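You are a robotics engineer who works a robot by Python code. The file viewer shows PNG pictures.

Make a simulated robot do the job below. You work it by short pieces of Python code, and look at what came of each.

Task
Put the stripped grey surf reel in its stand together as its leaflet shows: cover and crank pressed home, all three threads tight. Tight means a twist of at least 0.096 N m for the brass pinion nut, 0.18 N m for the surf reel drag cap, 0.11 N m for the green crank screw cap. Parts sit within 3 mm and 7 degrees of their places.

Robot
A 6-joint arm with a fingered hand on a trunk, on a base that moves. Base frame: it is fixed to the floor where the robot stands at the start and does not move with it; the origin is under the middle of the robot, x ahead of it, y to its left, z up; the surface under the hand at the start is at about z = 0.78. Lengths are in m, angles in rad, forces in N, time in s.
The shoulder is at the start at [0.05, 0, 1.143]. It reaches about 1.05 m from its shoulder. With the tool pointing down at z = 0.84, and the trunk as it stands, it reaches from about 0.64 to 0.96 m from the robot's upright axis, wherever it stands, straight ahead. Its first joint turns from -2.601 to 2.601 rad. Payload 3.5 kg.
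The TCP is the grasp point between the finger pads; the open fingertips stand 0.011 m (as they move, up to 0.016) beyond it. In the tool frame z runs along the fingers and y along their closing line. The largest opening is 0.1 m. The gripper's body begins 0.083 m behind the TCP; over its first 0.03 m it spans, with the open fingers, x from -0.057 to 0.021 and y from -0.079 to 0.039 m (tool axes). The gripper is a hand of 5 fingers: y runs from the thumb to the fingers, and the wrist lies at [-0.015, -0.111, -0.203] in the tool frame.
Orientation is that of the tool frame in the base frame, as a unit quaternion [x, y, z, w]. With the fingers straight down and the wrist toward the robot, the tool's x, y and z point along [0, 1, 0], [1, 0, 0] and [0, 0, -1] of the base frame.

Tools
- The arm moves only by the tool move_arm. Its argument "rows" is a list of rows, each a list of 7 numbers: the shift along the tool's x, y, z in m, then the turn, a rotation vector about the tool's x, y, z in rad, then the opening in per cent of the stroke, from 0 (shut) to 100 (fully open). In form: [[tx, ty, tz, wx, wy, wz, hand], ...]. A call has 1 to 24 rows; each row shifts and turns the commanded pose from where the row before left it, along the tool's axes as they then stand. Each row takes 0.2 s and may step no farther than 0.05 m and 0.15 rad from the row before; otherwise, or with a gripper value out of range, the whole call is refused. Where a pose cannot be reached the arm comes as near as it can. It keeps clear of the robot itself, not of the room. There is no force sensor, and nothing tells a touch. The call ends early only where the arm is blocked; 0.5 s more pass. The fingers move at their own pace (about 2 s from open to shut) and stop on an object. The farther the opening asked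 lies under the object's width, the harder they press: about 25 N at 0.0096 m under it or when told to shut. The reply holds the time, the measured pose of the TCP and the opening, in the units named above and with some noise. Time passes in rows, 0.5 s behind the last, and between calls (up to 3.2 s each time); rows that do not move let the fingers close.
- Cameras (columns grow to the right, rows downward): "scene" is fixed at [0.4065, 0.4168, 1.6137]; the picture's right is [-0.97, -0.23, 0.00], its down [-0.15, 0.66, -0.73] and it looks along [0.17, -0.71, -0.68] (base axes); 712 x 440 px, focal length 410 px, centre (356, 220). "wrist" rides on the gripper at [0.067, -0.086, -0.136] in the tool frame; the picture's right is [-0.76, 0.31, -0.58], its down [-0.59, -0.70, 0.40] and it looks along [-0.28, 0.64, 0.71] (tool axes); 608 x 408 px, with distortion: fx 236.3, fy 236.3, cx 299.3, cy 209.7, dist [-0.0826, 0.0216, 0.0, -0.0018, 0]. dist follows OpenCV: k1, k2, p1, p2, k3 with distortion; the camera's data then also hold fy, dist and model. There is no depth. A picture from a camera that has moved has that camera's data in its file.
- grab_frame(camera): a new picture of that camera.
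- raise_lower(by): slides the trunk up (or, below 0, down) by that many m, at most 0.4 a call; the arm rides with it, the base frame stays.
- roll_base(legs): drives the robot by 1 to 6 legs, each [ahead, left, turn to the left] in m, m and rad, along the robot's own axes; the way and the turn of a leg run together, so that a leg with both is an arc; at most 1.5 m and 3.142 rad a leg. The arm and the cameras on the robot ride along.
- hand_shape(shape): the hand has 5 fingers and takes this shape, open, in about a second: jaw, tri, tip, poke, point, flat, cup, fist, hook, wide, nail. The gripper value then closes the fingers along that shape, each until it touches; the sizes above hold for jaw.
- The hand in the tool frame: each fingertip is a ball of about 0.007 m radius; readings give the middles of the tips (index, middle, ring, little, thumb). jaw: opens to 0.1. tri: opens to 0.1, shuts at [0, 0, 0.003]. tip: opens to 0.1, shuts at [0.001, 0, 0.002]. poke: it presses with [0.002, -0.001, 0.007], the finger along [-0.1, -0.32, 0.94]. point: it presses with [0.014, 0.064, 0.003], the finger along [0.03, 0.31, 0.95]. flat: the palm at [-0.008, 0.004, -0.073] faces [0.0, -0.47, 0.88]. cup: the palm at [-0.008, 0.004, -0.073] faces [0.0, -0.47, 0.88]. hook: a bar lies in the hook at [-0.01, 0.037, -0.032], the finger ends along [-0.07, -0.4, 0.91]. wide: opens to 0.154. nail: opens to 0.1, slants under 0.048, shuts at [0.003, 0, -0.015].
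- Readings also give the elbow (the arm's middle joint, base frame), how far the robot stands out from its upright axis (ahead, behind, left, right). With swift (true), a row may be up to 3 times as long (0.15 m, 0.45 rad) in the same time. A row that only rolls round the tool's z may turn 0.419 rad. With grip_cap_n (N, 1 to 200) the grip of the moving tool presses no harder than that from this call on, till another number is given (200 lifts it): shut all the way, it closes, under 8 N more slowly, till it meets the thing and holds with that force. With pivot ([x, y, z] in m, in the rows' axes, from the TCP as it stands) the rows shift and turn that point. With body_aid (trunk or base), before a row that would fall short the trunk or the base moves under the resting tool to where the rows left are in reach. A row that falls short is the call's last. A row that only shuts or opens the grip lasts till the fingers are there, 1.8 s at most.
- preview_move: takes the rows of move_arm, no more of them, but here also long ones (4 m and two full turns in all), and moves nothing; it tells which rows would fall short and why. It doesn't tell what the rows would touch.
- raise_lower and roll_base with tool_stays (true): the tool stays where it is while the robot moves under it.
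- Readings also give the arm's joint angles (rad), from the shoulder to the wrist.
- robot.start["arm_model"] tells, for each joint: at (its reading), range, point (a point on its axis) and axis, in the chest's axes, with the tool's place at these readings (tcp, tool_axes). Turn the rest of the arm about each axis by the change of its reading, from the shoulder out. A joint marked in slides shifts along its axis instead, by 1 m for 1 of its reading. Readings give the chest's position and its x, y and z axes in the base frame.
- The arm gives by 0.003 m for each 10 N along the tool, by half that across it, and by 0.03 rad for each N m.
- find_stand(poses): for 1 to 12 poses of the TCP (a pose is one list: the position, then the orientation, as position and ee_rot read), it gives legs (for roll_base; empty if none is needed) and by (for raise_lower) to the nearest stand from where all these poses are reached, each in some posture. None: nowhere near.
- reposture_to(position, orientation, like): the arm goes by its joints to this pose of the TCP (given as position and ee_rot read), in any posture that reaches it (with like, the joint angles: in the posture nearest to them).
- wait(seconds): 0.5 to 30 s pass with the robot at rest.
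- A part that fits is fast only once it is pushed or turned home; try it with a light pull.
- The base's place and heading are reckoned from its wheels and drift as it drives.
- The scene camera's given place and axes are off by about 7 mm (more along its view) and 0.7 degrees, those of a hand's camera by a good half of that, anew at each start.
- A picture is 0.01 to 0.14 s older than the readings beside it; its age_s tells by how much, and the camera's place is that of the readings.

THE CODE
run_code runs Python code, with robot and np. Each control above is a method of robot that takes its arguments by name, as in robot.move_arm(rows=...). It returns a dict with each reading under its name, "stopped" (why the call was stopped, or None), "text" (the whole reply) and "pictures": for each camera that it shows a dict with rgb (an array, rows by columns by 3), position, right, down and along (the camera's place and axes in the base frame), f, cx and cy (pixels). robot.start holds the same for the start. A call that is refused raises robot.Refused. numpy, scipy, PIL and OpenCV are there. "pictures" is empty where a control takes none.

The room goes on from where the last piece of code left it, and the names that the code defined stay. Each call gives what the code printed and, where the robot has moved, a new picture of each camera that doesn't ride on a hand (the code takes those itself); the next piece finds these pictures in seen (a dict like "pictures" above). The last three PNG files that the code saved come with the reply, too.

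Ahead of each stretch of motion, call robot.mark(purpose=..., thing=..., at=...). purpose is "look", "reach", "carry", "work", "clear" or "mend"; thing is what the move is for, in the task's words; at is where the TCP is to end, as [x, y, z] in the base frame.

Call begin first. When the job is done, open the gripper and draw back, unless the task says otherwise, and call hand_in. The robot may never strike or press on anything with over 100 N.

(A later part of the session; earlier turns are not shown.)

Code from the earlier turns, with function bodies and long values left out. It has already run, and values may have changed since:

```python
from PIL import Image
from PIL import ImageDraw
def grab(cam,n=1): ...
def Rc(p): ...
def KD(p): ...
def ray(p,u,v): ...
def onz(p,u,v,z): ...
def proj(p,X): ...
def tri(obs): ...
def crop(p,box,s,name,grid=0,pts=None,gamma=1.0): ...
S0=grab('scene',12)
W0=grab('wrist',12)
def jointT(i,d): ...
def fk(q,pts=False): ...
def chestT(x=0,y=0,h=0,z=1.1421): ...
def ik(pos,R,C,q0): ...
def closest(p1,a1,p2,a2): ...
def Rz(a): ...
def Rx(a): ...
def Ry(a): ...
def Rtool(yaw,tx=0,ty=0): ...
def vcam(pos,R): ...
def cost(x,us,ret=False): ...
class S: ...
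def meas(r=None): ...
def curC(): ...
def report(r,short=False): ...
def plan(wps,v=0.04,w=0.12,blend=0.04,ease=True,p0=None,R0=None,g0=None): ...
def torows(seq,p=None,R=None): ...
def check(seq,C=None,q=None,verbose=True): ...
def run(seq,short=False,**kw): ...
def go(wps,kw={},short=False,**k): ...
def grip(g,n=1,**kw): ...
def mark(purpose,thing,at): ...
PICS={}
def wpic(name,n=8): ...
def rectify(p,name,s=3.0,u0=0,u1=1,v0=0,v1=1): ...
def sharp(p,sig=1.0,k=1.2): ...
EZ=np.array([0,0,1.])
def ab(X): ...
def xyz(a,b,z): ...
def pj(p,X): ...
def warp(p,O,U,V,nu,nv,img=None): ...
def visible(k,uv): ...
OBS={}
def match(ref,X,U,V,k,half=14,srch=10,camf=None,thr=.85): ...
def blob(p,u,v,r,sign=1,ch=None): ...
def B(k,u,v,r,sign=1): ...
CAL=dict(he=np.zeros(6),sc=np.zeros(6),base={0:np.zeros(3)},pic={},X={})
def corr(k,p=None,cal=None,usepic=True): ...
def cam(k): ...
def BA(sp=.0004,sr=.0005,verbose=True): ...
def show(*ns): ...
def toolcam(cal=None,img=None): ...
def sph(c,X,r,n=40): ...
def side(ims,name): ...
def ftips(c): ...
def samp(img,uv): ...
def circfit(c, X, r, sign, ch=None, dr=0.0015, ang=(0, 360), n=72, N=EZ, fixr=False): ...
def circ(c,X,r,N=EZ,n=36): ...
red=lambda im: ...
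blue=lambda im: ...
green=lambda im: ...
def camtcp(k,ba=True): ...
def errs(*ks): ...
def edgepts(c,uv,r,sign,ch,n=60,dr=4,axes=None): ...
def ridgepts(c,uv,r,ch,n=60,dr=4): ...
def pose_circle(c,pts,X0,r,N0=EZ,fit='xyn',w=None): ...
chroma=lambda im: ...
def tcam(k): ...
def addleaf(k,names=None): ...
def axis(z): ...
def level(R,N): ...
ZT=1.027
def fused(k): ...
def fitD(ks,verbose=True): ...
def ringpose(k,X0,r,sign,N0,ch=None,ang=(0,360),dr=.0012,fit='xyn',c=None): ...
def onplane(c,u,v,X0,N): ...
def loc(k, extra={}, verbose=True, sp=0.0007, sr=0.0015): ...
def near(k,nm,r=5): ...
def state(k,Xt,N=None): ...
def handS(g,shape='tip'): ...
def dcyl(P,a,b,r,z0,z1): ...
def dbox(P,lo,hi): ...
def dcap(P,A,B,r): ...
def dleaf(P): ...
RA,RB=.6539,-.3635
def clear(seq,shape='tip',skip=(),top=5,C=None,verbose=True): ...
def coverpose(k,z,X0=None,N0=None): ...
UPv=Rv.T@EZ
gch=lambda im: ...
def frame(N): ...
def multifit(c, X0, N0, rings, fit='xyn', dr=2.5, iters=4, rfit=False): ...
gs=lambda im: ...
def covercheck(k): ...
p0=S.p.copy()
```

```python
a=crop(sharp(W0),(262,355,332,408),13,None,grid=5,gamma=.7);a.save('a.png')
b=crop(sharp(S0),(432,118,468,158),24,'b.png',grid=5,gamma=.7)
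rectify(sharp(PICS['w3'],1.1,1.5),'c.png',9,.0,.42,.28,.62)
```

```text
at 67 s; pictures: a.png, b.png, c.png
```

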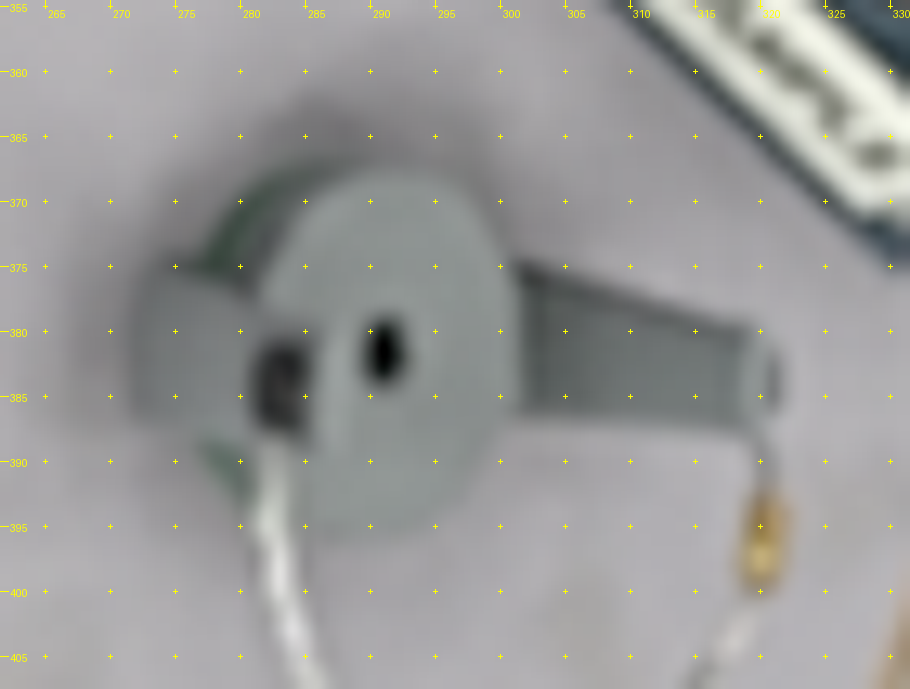

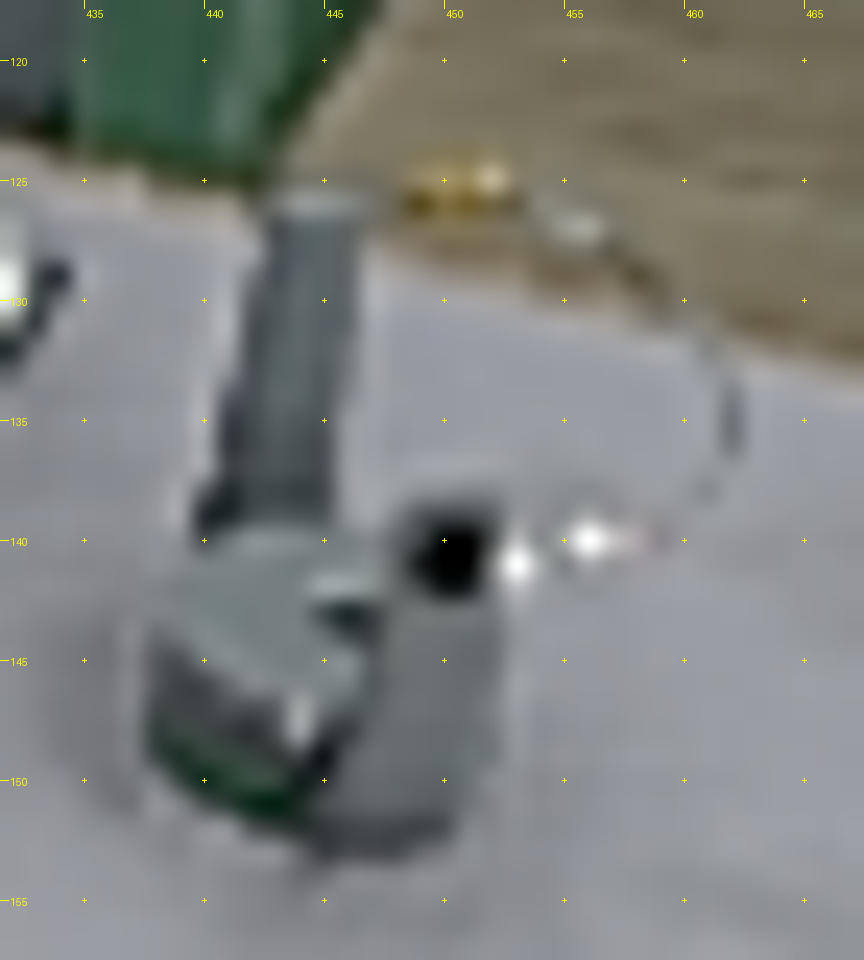

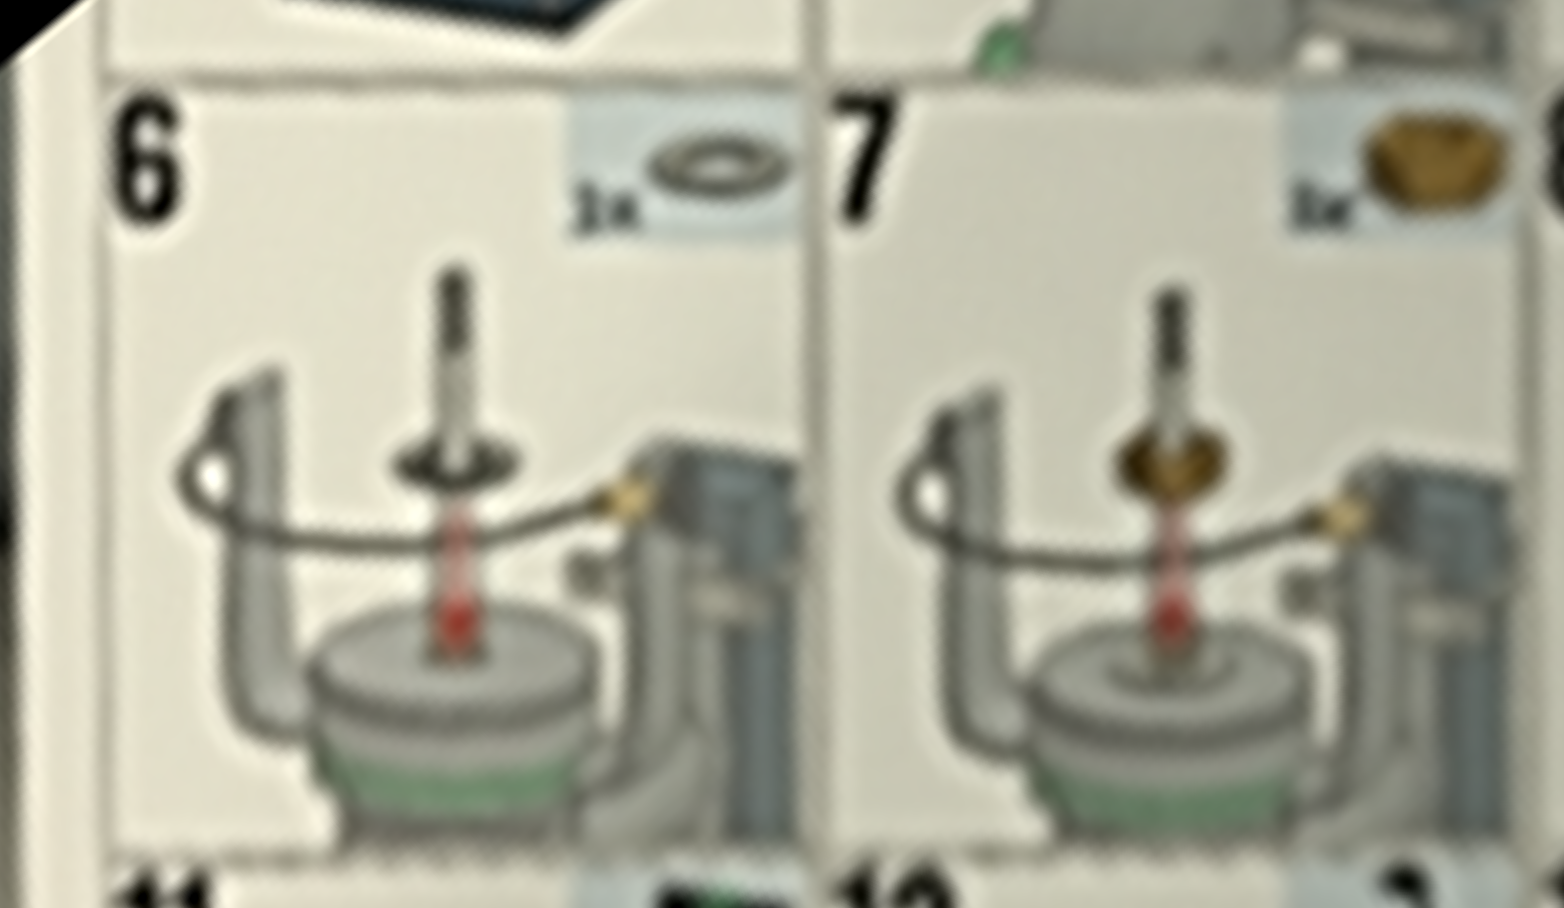

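```python
RO={}
for nm,a,b in[('hole',(291,381.6),(445.6,142.8)),('armR',(319.8,384.2),(444.7,126.2)),('hingeL',(283,384.3),(450.2,140.6)),('armL',(286.5,384.5),(450.3,138.2)),('roller',(320.1,396),(450.7,125.5))]:
    X,e=tri([(cam('w0'),*a),(cam('S'),*b)]);RO[nm]=X;print(nm,X,ab(X),e)
d=RO['armR']-RO['armL'];print(np.linalg.norm(d),np.degrees(np.arctan2(d[1],d[0])))
Rr=Rtool(-72,0,0);Xr=np.r_[RO['hole'][:2],.84]
wps=[(S.p+[0,0,.004],S.R,65),(S.p+xyz(0,-.06,.012),S.R,80),(xyz(.58,-.6,.97),Rtool(-50,0,10),100),(Xr+xyz(-.005,.03,.075),Rr,100,.03)]
seq=plan(wps[1:],blend=.06,g0=65);check(seq);clear(seq,top=6);clear([(Xr,Rr,100)],top=6);clear([(Xr,Rr,100)],'tri',top=6)
```

```text
hole [ 0.3762 -0.882   0.8053] [ 0.5784 -0.7648  0.8053] [array([ 0.05, -0.09]), array([0.05, 0.02])]
armR [ 0.3887 -0.9235  0.8466] [ 0.6005 -0.802   0.8466] [array([-0.,  0.]), array([-0., -0.])]
hingeL [ 0.3631 -0.8422  0.8411] [ 0.5561 -0.7293  0.8411] [array([ 0.11, -0.2 ]), array([0.11, 0.04])]
armL [ 0.3644 -0.8445  0.8491] [ 0.5578 -0.7313  0.8491] [array([ 0.07, -0.13]), array([0.06, 0.02])]
roller [ 0.3689 -0.9283  0.8496] [ 0.5825 -0.8114  0.8496] [array([-0.15,  0.3 ]), array([-0.15, -0.07])]
0.08264261020836533 -72.87578785535923
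n 13 max ik err 0.0 qmin [ 0.56  1.53  0.    0.06 -0.29 -1.1  -0.4 ] qmax [ 0.85  1.61  0.    0.14  0.6  -0.94  0.5 ] max dq 0.1
  clear: body 20(thumb@0), post 31(index@0), shaft 32(thumb@0), stem 35(index@0), rodA 60(index@8), rodB 66(index@12)
  clear: table 50(index@0), rodB 53(index@0), rodA 88(camera@0), tray 104(thumb@0), blue 196(index@0), body 248(camera@0)
  clear: table 50(index@0), rodB 53(index@0), rodA 88(camera@0), tray 104(thumb@0), blue 196(index@0), body 248(camera@0)
at 67 s; pictures: none, as the robot has not moved
```

```python
mark('clear','cover',S.p+xyz(0,-.06,.01))
run([(S.p-[0,0,.002],S.R,45)]);grip(66,1)
Rr=Rtool(-73,0,0)
mark('reach','rotor',Xr)
wps=[(S.p+xyz(0,-.06,.012),S.R,80),(xyz(.58,-.6,.97),Rtool(-50,0,10),100),(Xr+Rr@np.array([-.035,.01,0])+[0,0,.065],Rr,100,.03)]
go(wps,blend=.06)
p=wpic('w29',12);errs('w29');print(S.last['fingertips'])
crop(p,(0,0,608,408),2,'a.png')
crop(sharp(p),(170,170,340,340),7,'b.png',grid=10,gamma=.7)
PICS['S9']=grab('scene',16)
crop(sharp(PICS['S9']),(360,125,405,200),13,'c.png',grid=10,gamma=.7)
```

```text
t 67.2 pos [ 0.5493 -0.5134  0.9424] err mm [-2.2  0.3 -0. ] rot err deg [-0.15 -0.03 -0.24] w 0.0382 stop None
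   q [0.52, 1.543, 0.0, 0.091, 0.555, -1.023, -0.314] chest [-0.1239, -0.2872, 1.143]
t 68.4 pos [ 0.5492 -0.5135  0.9423] err mm [-2.3  0.2 -0.1] rot err deg [-0.15 -0.03 -0.24] w 0.0675 stop None
t 72.5 pos [ 0.3458 -0.9011  0.9061] err mm [0.2 0.7 1.1] rot err deg [-0.02  0.11  0.14] w 0.0996 stop None
   q [0.937, 1.518, 0.0, 0.154, -0.25, -0.915, 0.422] chest [-0.1246, -0.289, 1.1439]
w29 vs cmd: read [0.2 0.7 1.1] [-0.02  0.11  0.14] cam [ 0.4  0.7 -0.4] [0.01 0.11 0.23] BA [ 0.4  0.7 -0.4] [0.01 0.11 0.23]
[[-0.0002, 0.0542, -0.0004], [-0.0087, -0.0119, -0.0319], [-0.0235, -0.0154, -0.0402], [-0.0332, -0.017, -0.0488], [0.0002, -0.0577, 0.0029]]
at 73 s; pictures: scene, a.png, b.png, c.png
```

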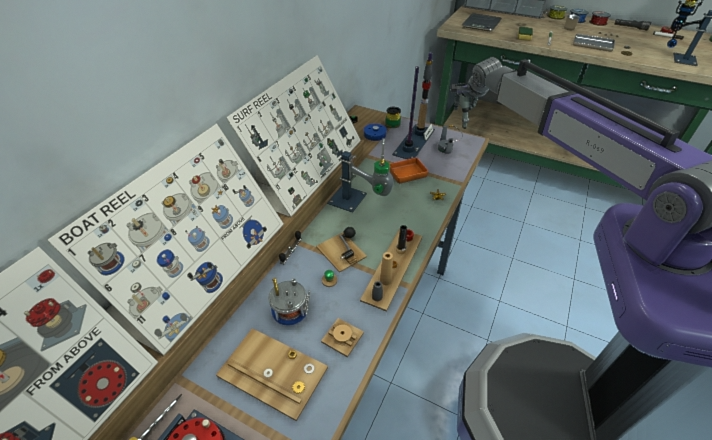

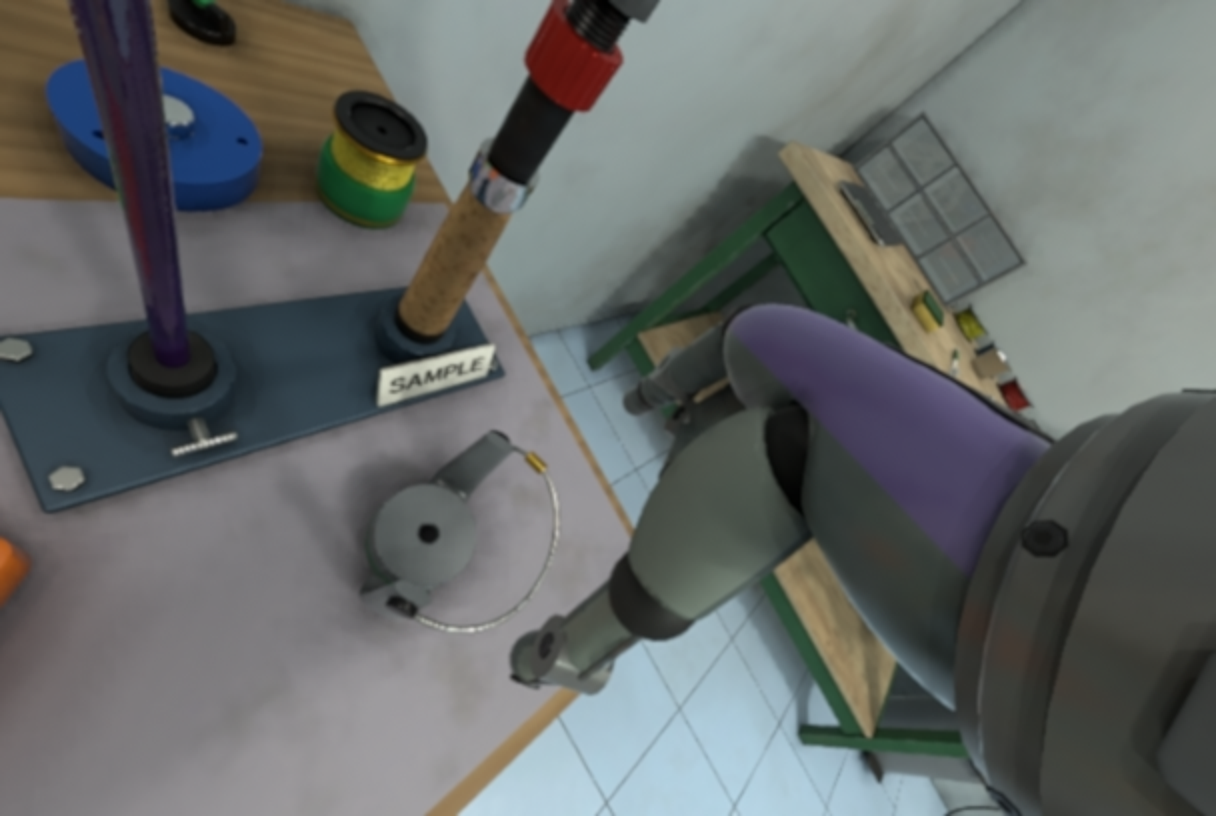

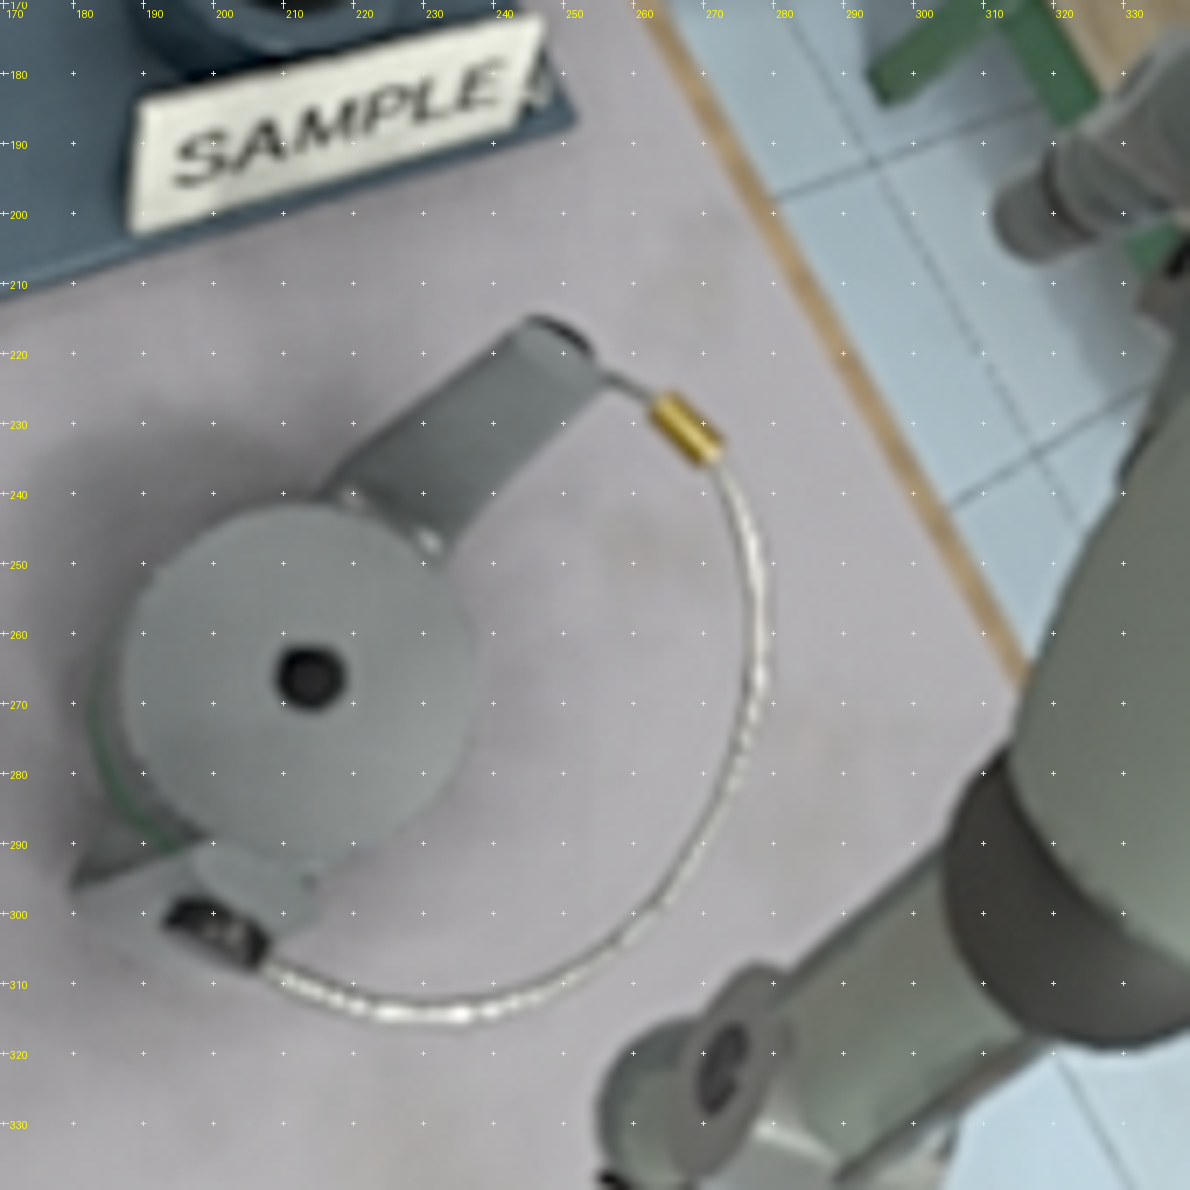

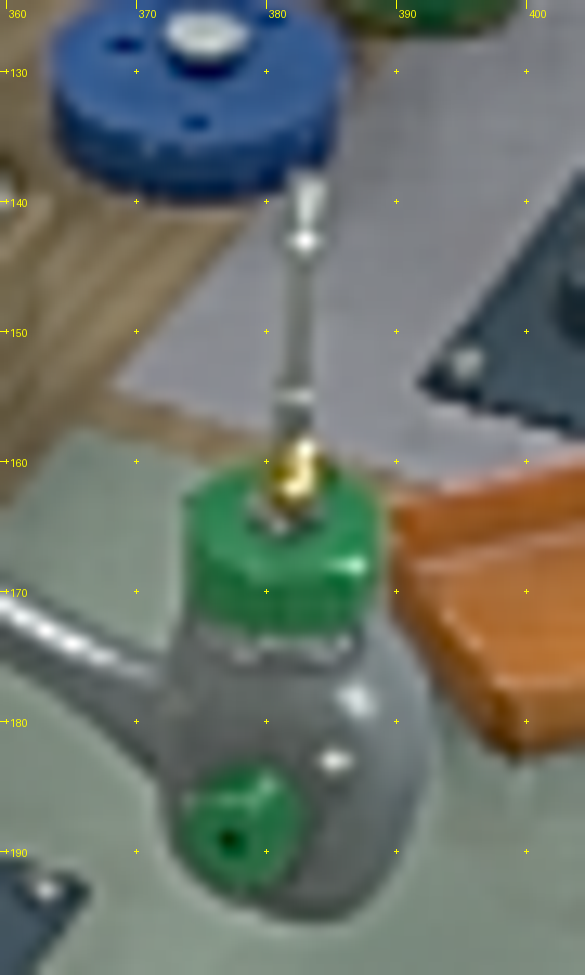

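```python
OBS['rhole']={'w0':np.array([291,381.6]),'S':np.array([445.6,142.8]),'w29':B('w29',214,266.5,8,-1)}
OBS['roller']={'w0':np.array([320.1,396.2]),'S':np.array([450.7,125.5]),'w29':np.array([267.5,230.6])}
OBS['hingeL']={'w0':np.array([283,384.3]),'S':np.array([450.2,140.6]),'w29':np.array([200.7,302.8])}
OBS['armR']={'w0':np.array([319.6,384.2]),'S':np.array([444.7,126.2]),'w29':np.array([249.2,220.3])}
OBS['armL']={'w0':np.array([286.5,384.5]),'S':np.array([450.3,138.2]),'w29':np.array([205.5,295.5])}
OBS['rpScrewFL']={'w29':B('w29',33,239,12),'w21':B('w21',411,388,9),'w13':B('w13',296,160.5,5),'w3':B('w3',290.3,370.7,4)}
OBS['rpScrewBL']={'w21':B('w21',368,318.5,8),'w13':B('w13',291.5,134,4),'w3':B('w3',300,338,4),'w0':np.array([286,292.5])}
BA(.0007,.0015,False);show('rhole','roller','hingeL','armR','armL','rpScrewFL','rpScrewBL','shafttop','housing');errs('w29')
c=cam('w29');H=CAL['X']['rhole']
print(circfit(c,H,.005,1),circfit(c,H,.025,-1,ang=(-50,100),dr=.003))
for a,b in(('armR','armL'),('armR','rhole'),('rhole','armL'),('rhole','hingeL')):
    d=CAL['X'][a]-CAL['X'][b];print(a,b,np.linalg.norm(d[:2]),np.degrees(np.arctan2(d[1],d[0])))
# top views at two heights
def topview(k,X,half,name=None,s=8,yaw=0):
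    c=cam(k);u=Rz(yaw)@np.array([0,-1.,0])*1e-3/s;v=Rz(yaw)@np.array([-1.,0,0])*1e-3/s;n=int(2*half*1e3*s)
    im=warp(c,X-u*n/2-v*n/2,u,v,n,n,sharp(c)['rgb']);I=Image.fromarray((255*(np.clip(im,0,255)/255)**.7).astype(np.uint8));d=ImageDraw.Draw(I)
    for i in range(-int(half*100),int(half*100)+1):
        for j in range(-int(half*100),int(half*100)+1):
            x=n/2+i*10*s;y=n/2+j*10*s;r=4 if i==j==0 else 2;d.line([(x-r,y),(x+r,y)],fill=(255,255,0));d.line([(x,y-r),(x,y+r)],fill=(255,255,0))
    if name:I.save(name)
    return I
topview('w29',np.r_[H[:2],CAL['X']['armR'][2]],.06,'a.png',yaw=17)
```

```text
rhole [ 0.3757 -0.8832  0.8046] ab [ 0.5782 -0.7661] sd [0.7 1.  1.8] {'w0': (0.0, 0.1), 'S': (0.1, 0.0), 'w29': (-0.0, -0.0)}
roller [ 0.369  -0.9304  0.8482] ab [ 0.5831 -0.8135] sd [0.7 1.7 2.1] {'w0': (-0.0, 0.0), 'S': (-0.3, -0.0), 'w29': (0.0, 0.0)}
hingeL [ 0.3622 -0.8424  0.8415] ab [ 0.5553 -0.7297] sd [0.6 0.8 1.5] {'w0': (-0.0, 0.1), 'S': (0.3, -0.0), 'w29': (-0.1, -0.1)}
armR [ 0.3883 -0.9223  0.8474] ab [ 0.5999 -0.801 ] sd [0.7 1.6 2.1] {'w0': (-0.2, -0.2), 'S': (0.0, -0.0), 'w29': (0.1, -0.0)}
armL [ 0.3642 -0.8471  0.8468] ab [ 0.5583 -0.7339] sd [0.6 0.8 1.6] {'w0': (0.3, -0.0), 'S': (-0.0, 0.2), 'w29': (-0.0, 0.1)}
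rpScrewFL [ 0.4847 -0.7939  0.7893] ab [ 0.6624 -0.6531] sd [0.6 0.7 1.2] {'w29': (-0.1, -0.0), 'w21': (-0.0, -0.0), 'w13': (-0.0, 0.1), 'w3': (0.1, 0.2)}
rpScrewBL [ 0.5432 -0.806   0.793 ] ab [ 0.722  -0.6506] sd [0.6 0.9 1.5] {'w21': (0.1, 0.1), 'w13': (-1.5, 1.9), 'w3': (0.4, -0.2), 'w0': (0.6, -0.2)}
shafttop [ 0.5464 -0.5111  1.0272] ab [ 0.6539 -0.3637] sd [0.6 0.6 1.1] {'w3': (-0.1, 0.0), 'S': (-0.2, -0.0), 'w0': (-0.3, 0.2), 'w10': (0.2, -0.1)}
housing [ 0.5464 -0.5112  0.9269] ab [ 0.6538 -0.3639] sd [0.6 0.6 1.2] {'w3': (0.1, 0.0), 'S': (-0.2, -0.3), 'w0': (0.3, -0.1), 'w9': (-0.2, 0.1), 'w10': (-0.1, 0.1)}
w29 vs cmd: read [0.2 0.7 1.1] [-0.02  0.11  0.14] cam [ 0.4  0.7 -0.4] [0.01 0.11 0.23] BA [ 1.   1.5 -0.1] [0.04 0.06 0.22]
(array([ 0.3755, -0.8834,  0.8046]), np.float64(0.0049511216951949304), np.float64(0.00023135112327987115)) (array([ 0.3756, -0.8832,  0.8046]), np.float64(0.025451365067299076), np.float64(0.00015127463675915394))
armR armL 0.07898022719963356 -72.20711480423708
armR rhole 0.04115293927493147 -72.07109915758483
rhole armL 0.03782753003592419 -72.35508757980004
rhole hingeL 0.04296275200871698 -71.75568961923246
at 73 s; pictures: a.png
```

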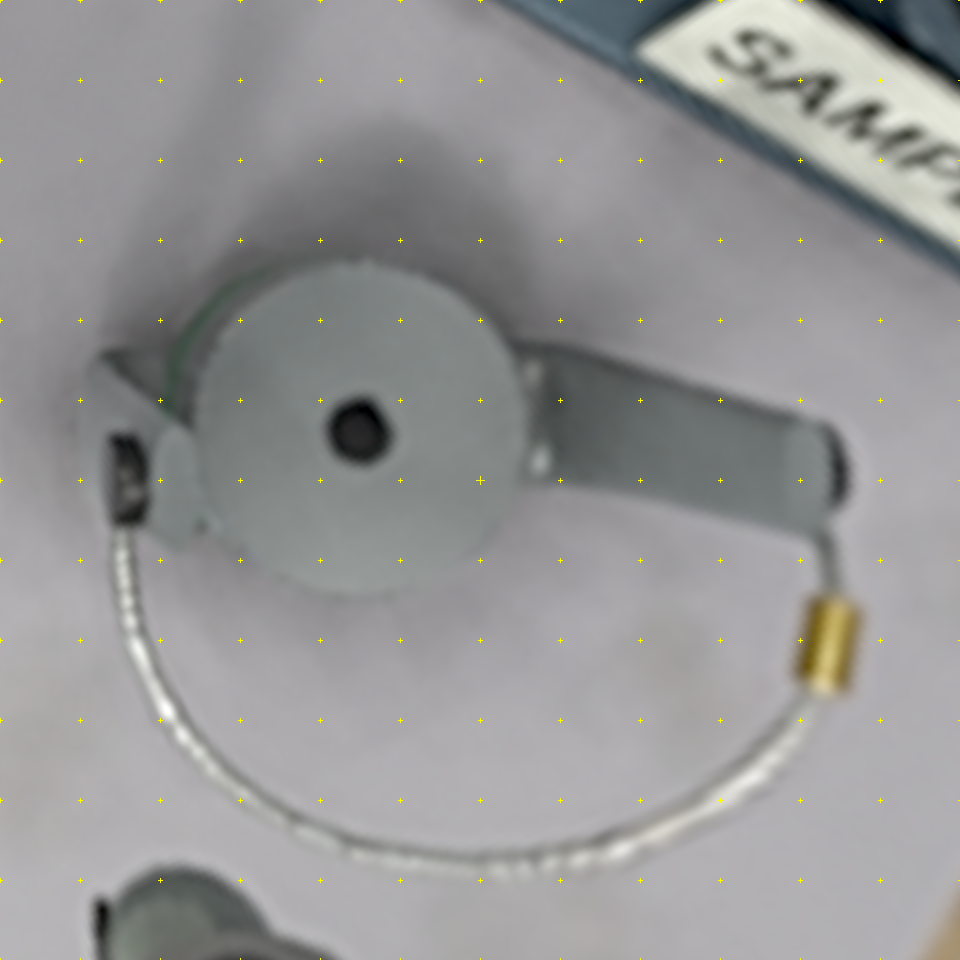

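```python
del OBS['rpScrewBL'];CAL['X'].pop('rpScrewBL')
Rr=Rtool(-72.1,0,0);Xr=np.array([.3756,-.8832,.8405]);PR=np.array([0,-.0018,.0015])
off=camtcp('w29')[0]-PICS['w29']['cp']
go([(Xr-Rr@PR-off+[0,0,.028],Rr,100),(Xr-Rr@PR-off,Rr,100,.01)],v=.025,blend=.012)
p=wpic('w30',10);errs('w30');print(S.last['fingertips'])
c=cam('w30');X,r,e=circfit(c,CAL['X']['rhole'],.005,1);tp,Rt=camtcp('w30');print(X,r,e,'tool',Rt.T@(X-tp))
crop(sharp(p),(220,180,380,360),6,'a.png',grid=10,gamma=.7)
PICS['S9']=grab('scene',16)
crop(sharp(PICS['S9']),(420,90,480,160),13,'c.png',grid=10,gamma=.7)
```

```text
t 74.1 pos [ 0.3738 -0.8866  0.8421] err mm [-1.3 -0.2 -0. ] rot err deg [ 0.23  0.04 -0.29] w 0.0996 stop None
   q [0.89, 1.421, 0.0, 0.164, -0.297, -0.831, 0.504] chest [-0.1246, -0.289, 1.1439]
w30 vs cmd: read [-1.3 -0.2 -0. ] [ 0.23  0.04 -0.29] cam [-1.7  0.   0.3] [ 0.08  0.02 -0.2 ] BA [-1.7  0.   0.3] [ 0.08  0.02 -0.2 ]
[[-0.0002, 0.0542, -0.0004], [-0.0087, -0.0119, -0.0319], [-0.0235, -0.0154, -0.0402], [-0.0332, -0.017, -0.0488], [0.0002, -0.0577, 0.0029]]
[ 0.375  -0.8835  0.8046] 0.00508399663035271 0.0002656439635394643 tool [ 0.0024 -0.0022  0.0379]
at 74 s; pictures: scene, a.png, c.png
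```

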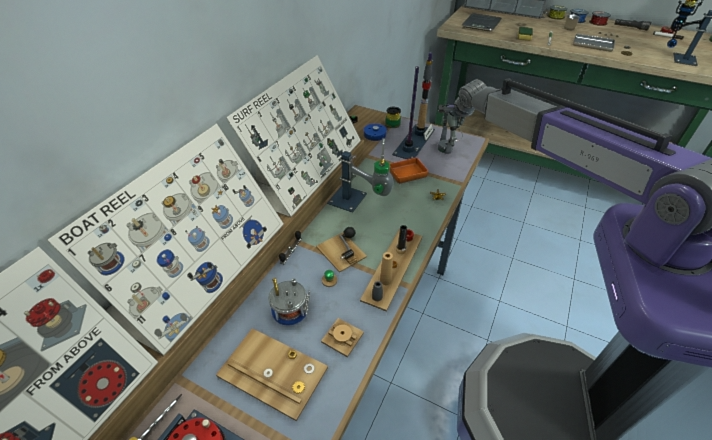

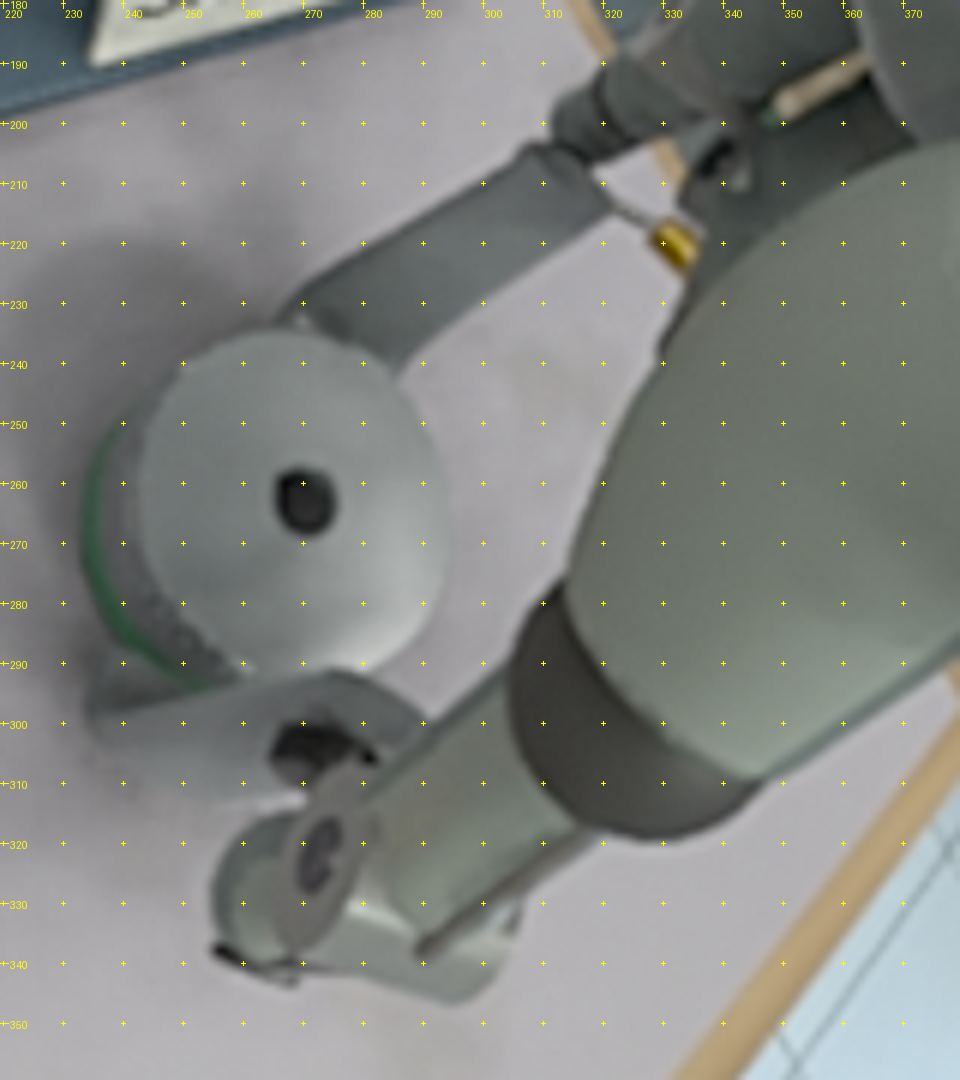

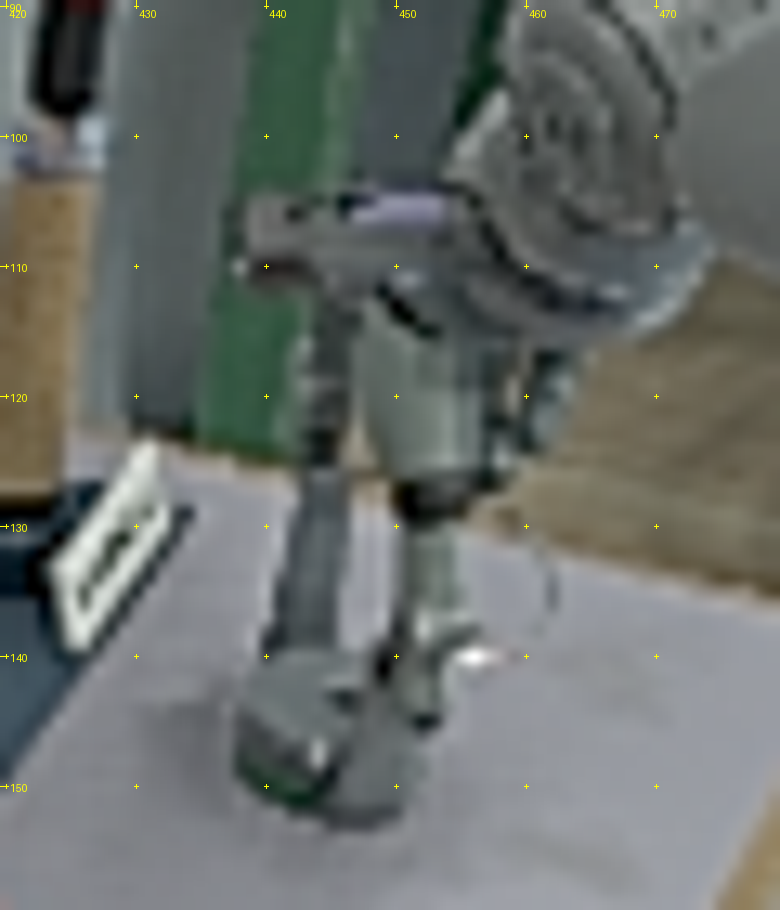

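```python
run([(S.p+S.R@np.array([.0022,0,0]),S.R,100),(S.p+S.R@np.array([.0022,0,0]),S.R,0)],True,grip_cap_n=10)
print(S.last['fingertips'])
wpic('w31',8)
mark('carry','rotor',axis(.99))
go([(S.p+[0,0,.03],)],v=.01,ease=False)
print(S.last['fingertips'])
wpic('w32',8);errs('w31','w32')
side([crop(sharp(PICS[k]),(225,180,345,345),5.5,None,grid=10,gamma=.7) for k in('w31','w32')],'a.png')
```

```text
t 75.8 pos [ 0.3772 -0.8866  0.8422] err mm [-0.  -0.9  0.1] rot err deg [ 0.11  0.02 -0.29] w 0.0909 stop None
[[0.0008, 0.0498, 0.0014], [-0.0076, -0.0143, -0.0414], [-0.0227, -0.0192, -0.0489], [-0.0308, -0.0176, -0.0591], [-0.0009, -0.0544, 0.0029]]
t 76.9 pos [ 0.3774 -0.8845  0.8736] err mm [0.2 1.2 1.5] rot err deg [ 0.23  0.04 -0.29] w 0.0947 stop None
   q [0.887, 1.468, 0.0, 0.162, -0.29, -0.878, 0.492] chest [-0.1245, -0.289, 1.1439]
[[0.0008, 0.0498, 0.0014], [-0.0076, -0.0156, -0.049], [-0.0223, -0.0186, -0.0554], [-0.0322, -0.017, -0.0633], [-0.0009, -0.0544, 0.0029]]
w31 vs cmd: read [-0.  -0.9  0.1] [ 0.11  0.02 -0.29] cam [-1.8 -0.5  0.4] [-0.1   0.03 -0.23] BA [-1.8 -0.5  0.4] [-0.1   0.03 -0.23]
w32 vs cmd: read [0.2 1.2 1.5] [ 0.23  0.04 -0.29] cam [-0.   1.9  0. ] [ 0.1   0.1  -0.09] BA [-0.   1.9  0. ] [ 0.1   0.1  -0.09]
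at 77 s; pictures: scene, a.png
```

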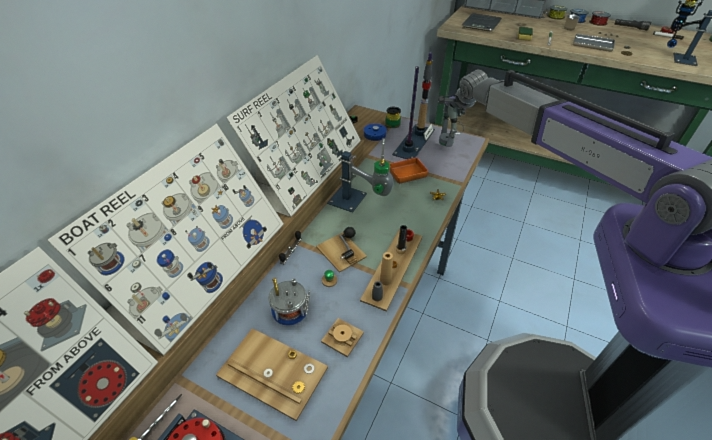

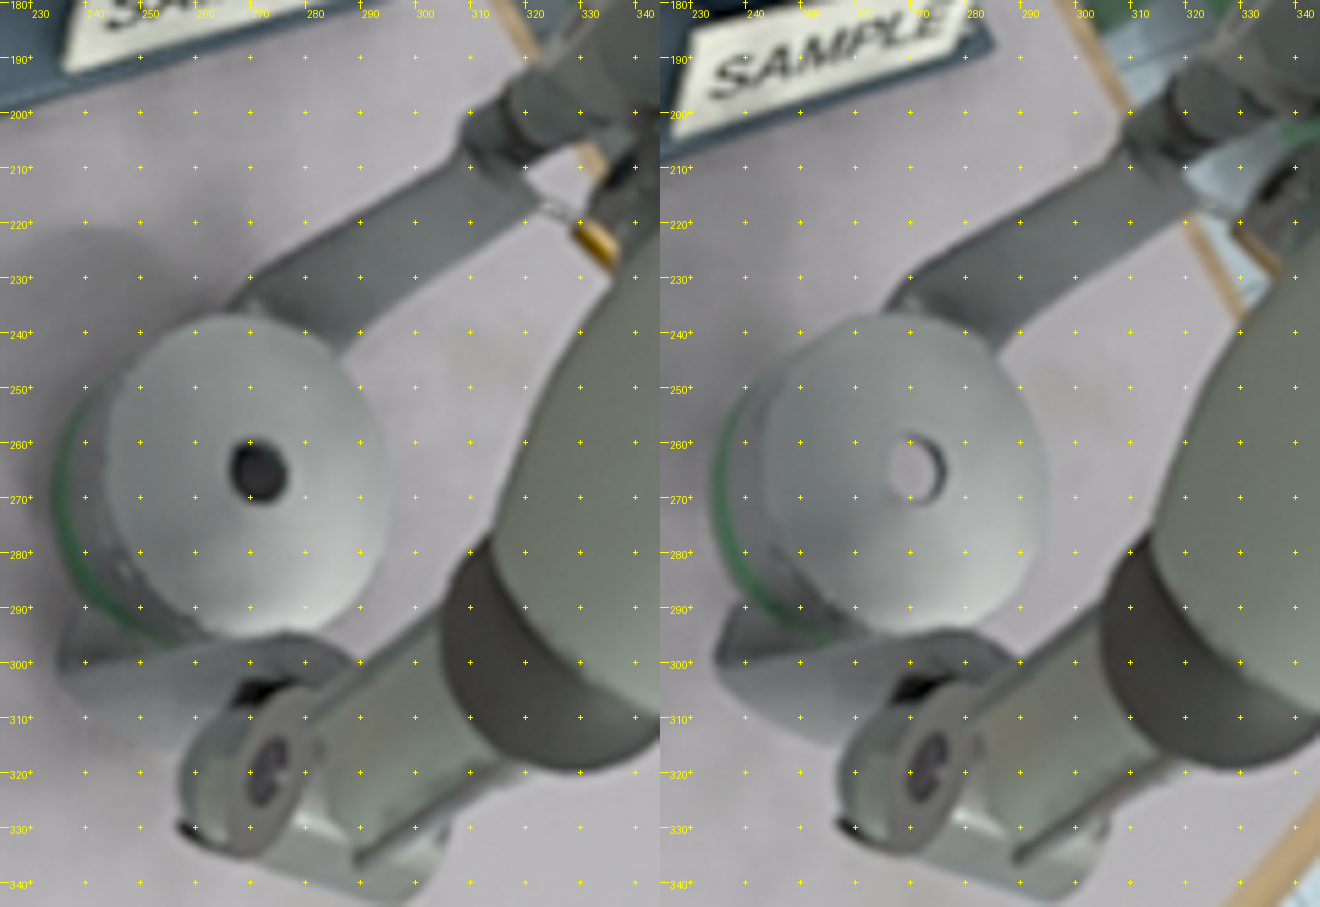

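```python
c=cam('w31');X,r,e=circfit(c,onz(c,271.5,265.3,.8046),.005,1);tp,Rt=camtcp('w31');PRO=Rt.T@(X-tp);NRO=Rt.T@EZ;print(X,r,e,'tool',PRO,NRO)
def rotorpose(k,z=None):
    X0=PRO.copy()
    rings=[(.0254,0,None,0,lambda u,v:(v<252 and u<263) or (u>288 and v<288)),(.0258,-.0235,gs,-1,lambda u,v:u<243 and 252<v<288)]
    return multifit(tcam(k),X0,NRO,rings,fit='xy',dr=3)
for k in('w31','w32'): print(rotorpose(k)[:4])
Rw=Rtool(-104,0,0)
wps=[(S.p+xyz(0,.03,.14),Rtool(-78,0,0)),(axis(ZT+.055)+xyz(-.02,-.12,0)-Rw@PRO,Rtool(-98,0,0)),(axis(ZT+.05)-Rw@PRO,Rw),(axis(ZT+.012)-Rw@PRO,Rw,None,.014)]
seq=plan(wps,blend=.04);check(seq);clear([(p,R,90) for p,R,g in seq],top=6)
print([ (ab(p+R@PRO)-[RA,RB,ZT+.025]).round(3) for p,R,g in seq[-9:]])
```

```text
[ 0.3748 -0.8829  0.8046] 0.0051387485303130125 0.00028730124659854183 tool [ 0.0005 -0.0034  0.0379] [-0.001   0.0016 -1.    ]
(array([ 0.0001, -0.0021,  0.038 ]), array([-0.001 ,  0.0016, -1.    ]), [0.0254, 0.0258], 0.59)
(array([ 0.0007, -0.0009,  0.038 ]), array([-0.001 ,  0.0016, -1.    ]), [0.0254, 0.0258], 0.36)
n 17 max ik err 0.0 qmin [ 0.18  1.5   0.    0.14 -0.67 -1.81  0.51] qmax [ 0.88  1.85  0.    0.18 -0.3  -0.91  1.5 ] max dq 0.1
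  clear: rodB 55(index@0), shaft 57(thumb@16), rodA 60(index@6), table 103(index@0), tray 128(thumb@0), body 141(thumb@16)
[array([-0.035, -0.19 ,  0.   ]), array([-0.028, -0.154,  0.015]), array([-0.02 , -0.117,  0.026]), array([-0.013, -0.078,  0.028]), array([-0.007, -0.039,  0.027]), array([-0.   , -0.004,  0.02 ]), array([ 0.   , -0.   ,  0.007]), array([ 0.   , -0.   , -0.007]), array([ 0.   , -0.   , -0.013])]
at 77 s; pictures: none, as the robot has not moved
```

```python
run(seq)
print(S.last['fingertips'])
p=wpic('w33',12);loc('w33');errs('w33')
crop(p,(0,0,608,408),2,'b.png')
a=crop(sharp(p),(195,195,335,345),6,None,grid=10,gamma=.7,pts=np.r_[circ(tcam('w33'),PRO,.005,NRO,16),circ(cam('w33'),axis(ZT),.003,n=12),circ(cam('w33'),axis(.9435),.0212)])
PICS['S9']=grab('scene',16)
b=crop(sharp(PICS['S9']),(360,100,410,180),11,None,grid=10,gamma=.7);side([a,b],'a.png')
```

```text
t 81.3 pos [ 0.5448 -0.5144  1.0787] err mm [-0.5 -0.1  1.8] rot err deg [ 0.1  -0.13 -0.01] w 0.095 stop None
   q [0.18, 1.785, 0.0, 0.175, -0.658, -1.78, 1.494] chest [-0.1224, -0.2886, 1.1432]
[[-0.0001, 0.0503, 0.0009], [-0.0076, -0.0156, -0.049], [-0.0223, -0.0186, -0.0554], [-0.0322, -0.017, -0.0633], [-0.0009, -0.0544, 0.0029]]
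loc w33 29 rms 0.12 [ 0.61  0.03 -0.43] [0.09 0.   0.02] {}
w33 vs cmd: read [-0.5 -0.1  1.8] [ 0.1  -0.13 -0.01] cam [-0.2 -0.8  2.1] [ 0.03 -0.01 -0.13] BA [ 0.4 -0.6  1.5] [ 0.12 -0.01 -0.11]
at 81 s; pictures: scene, b.png, a.png
```

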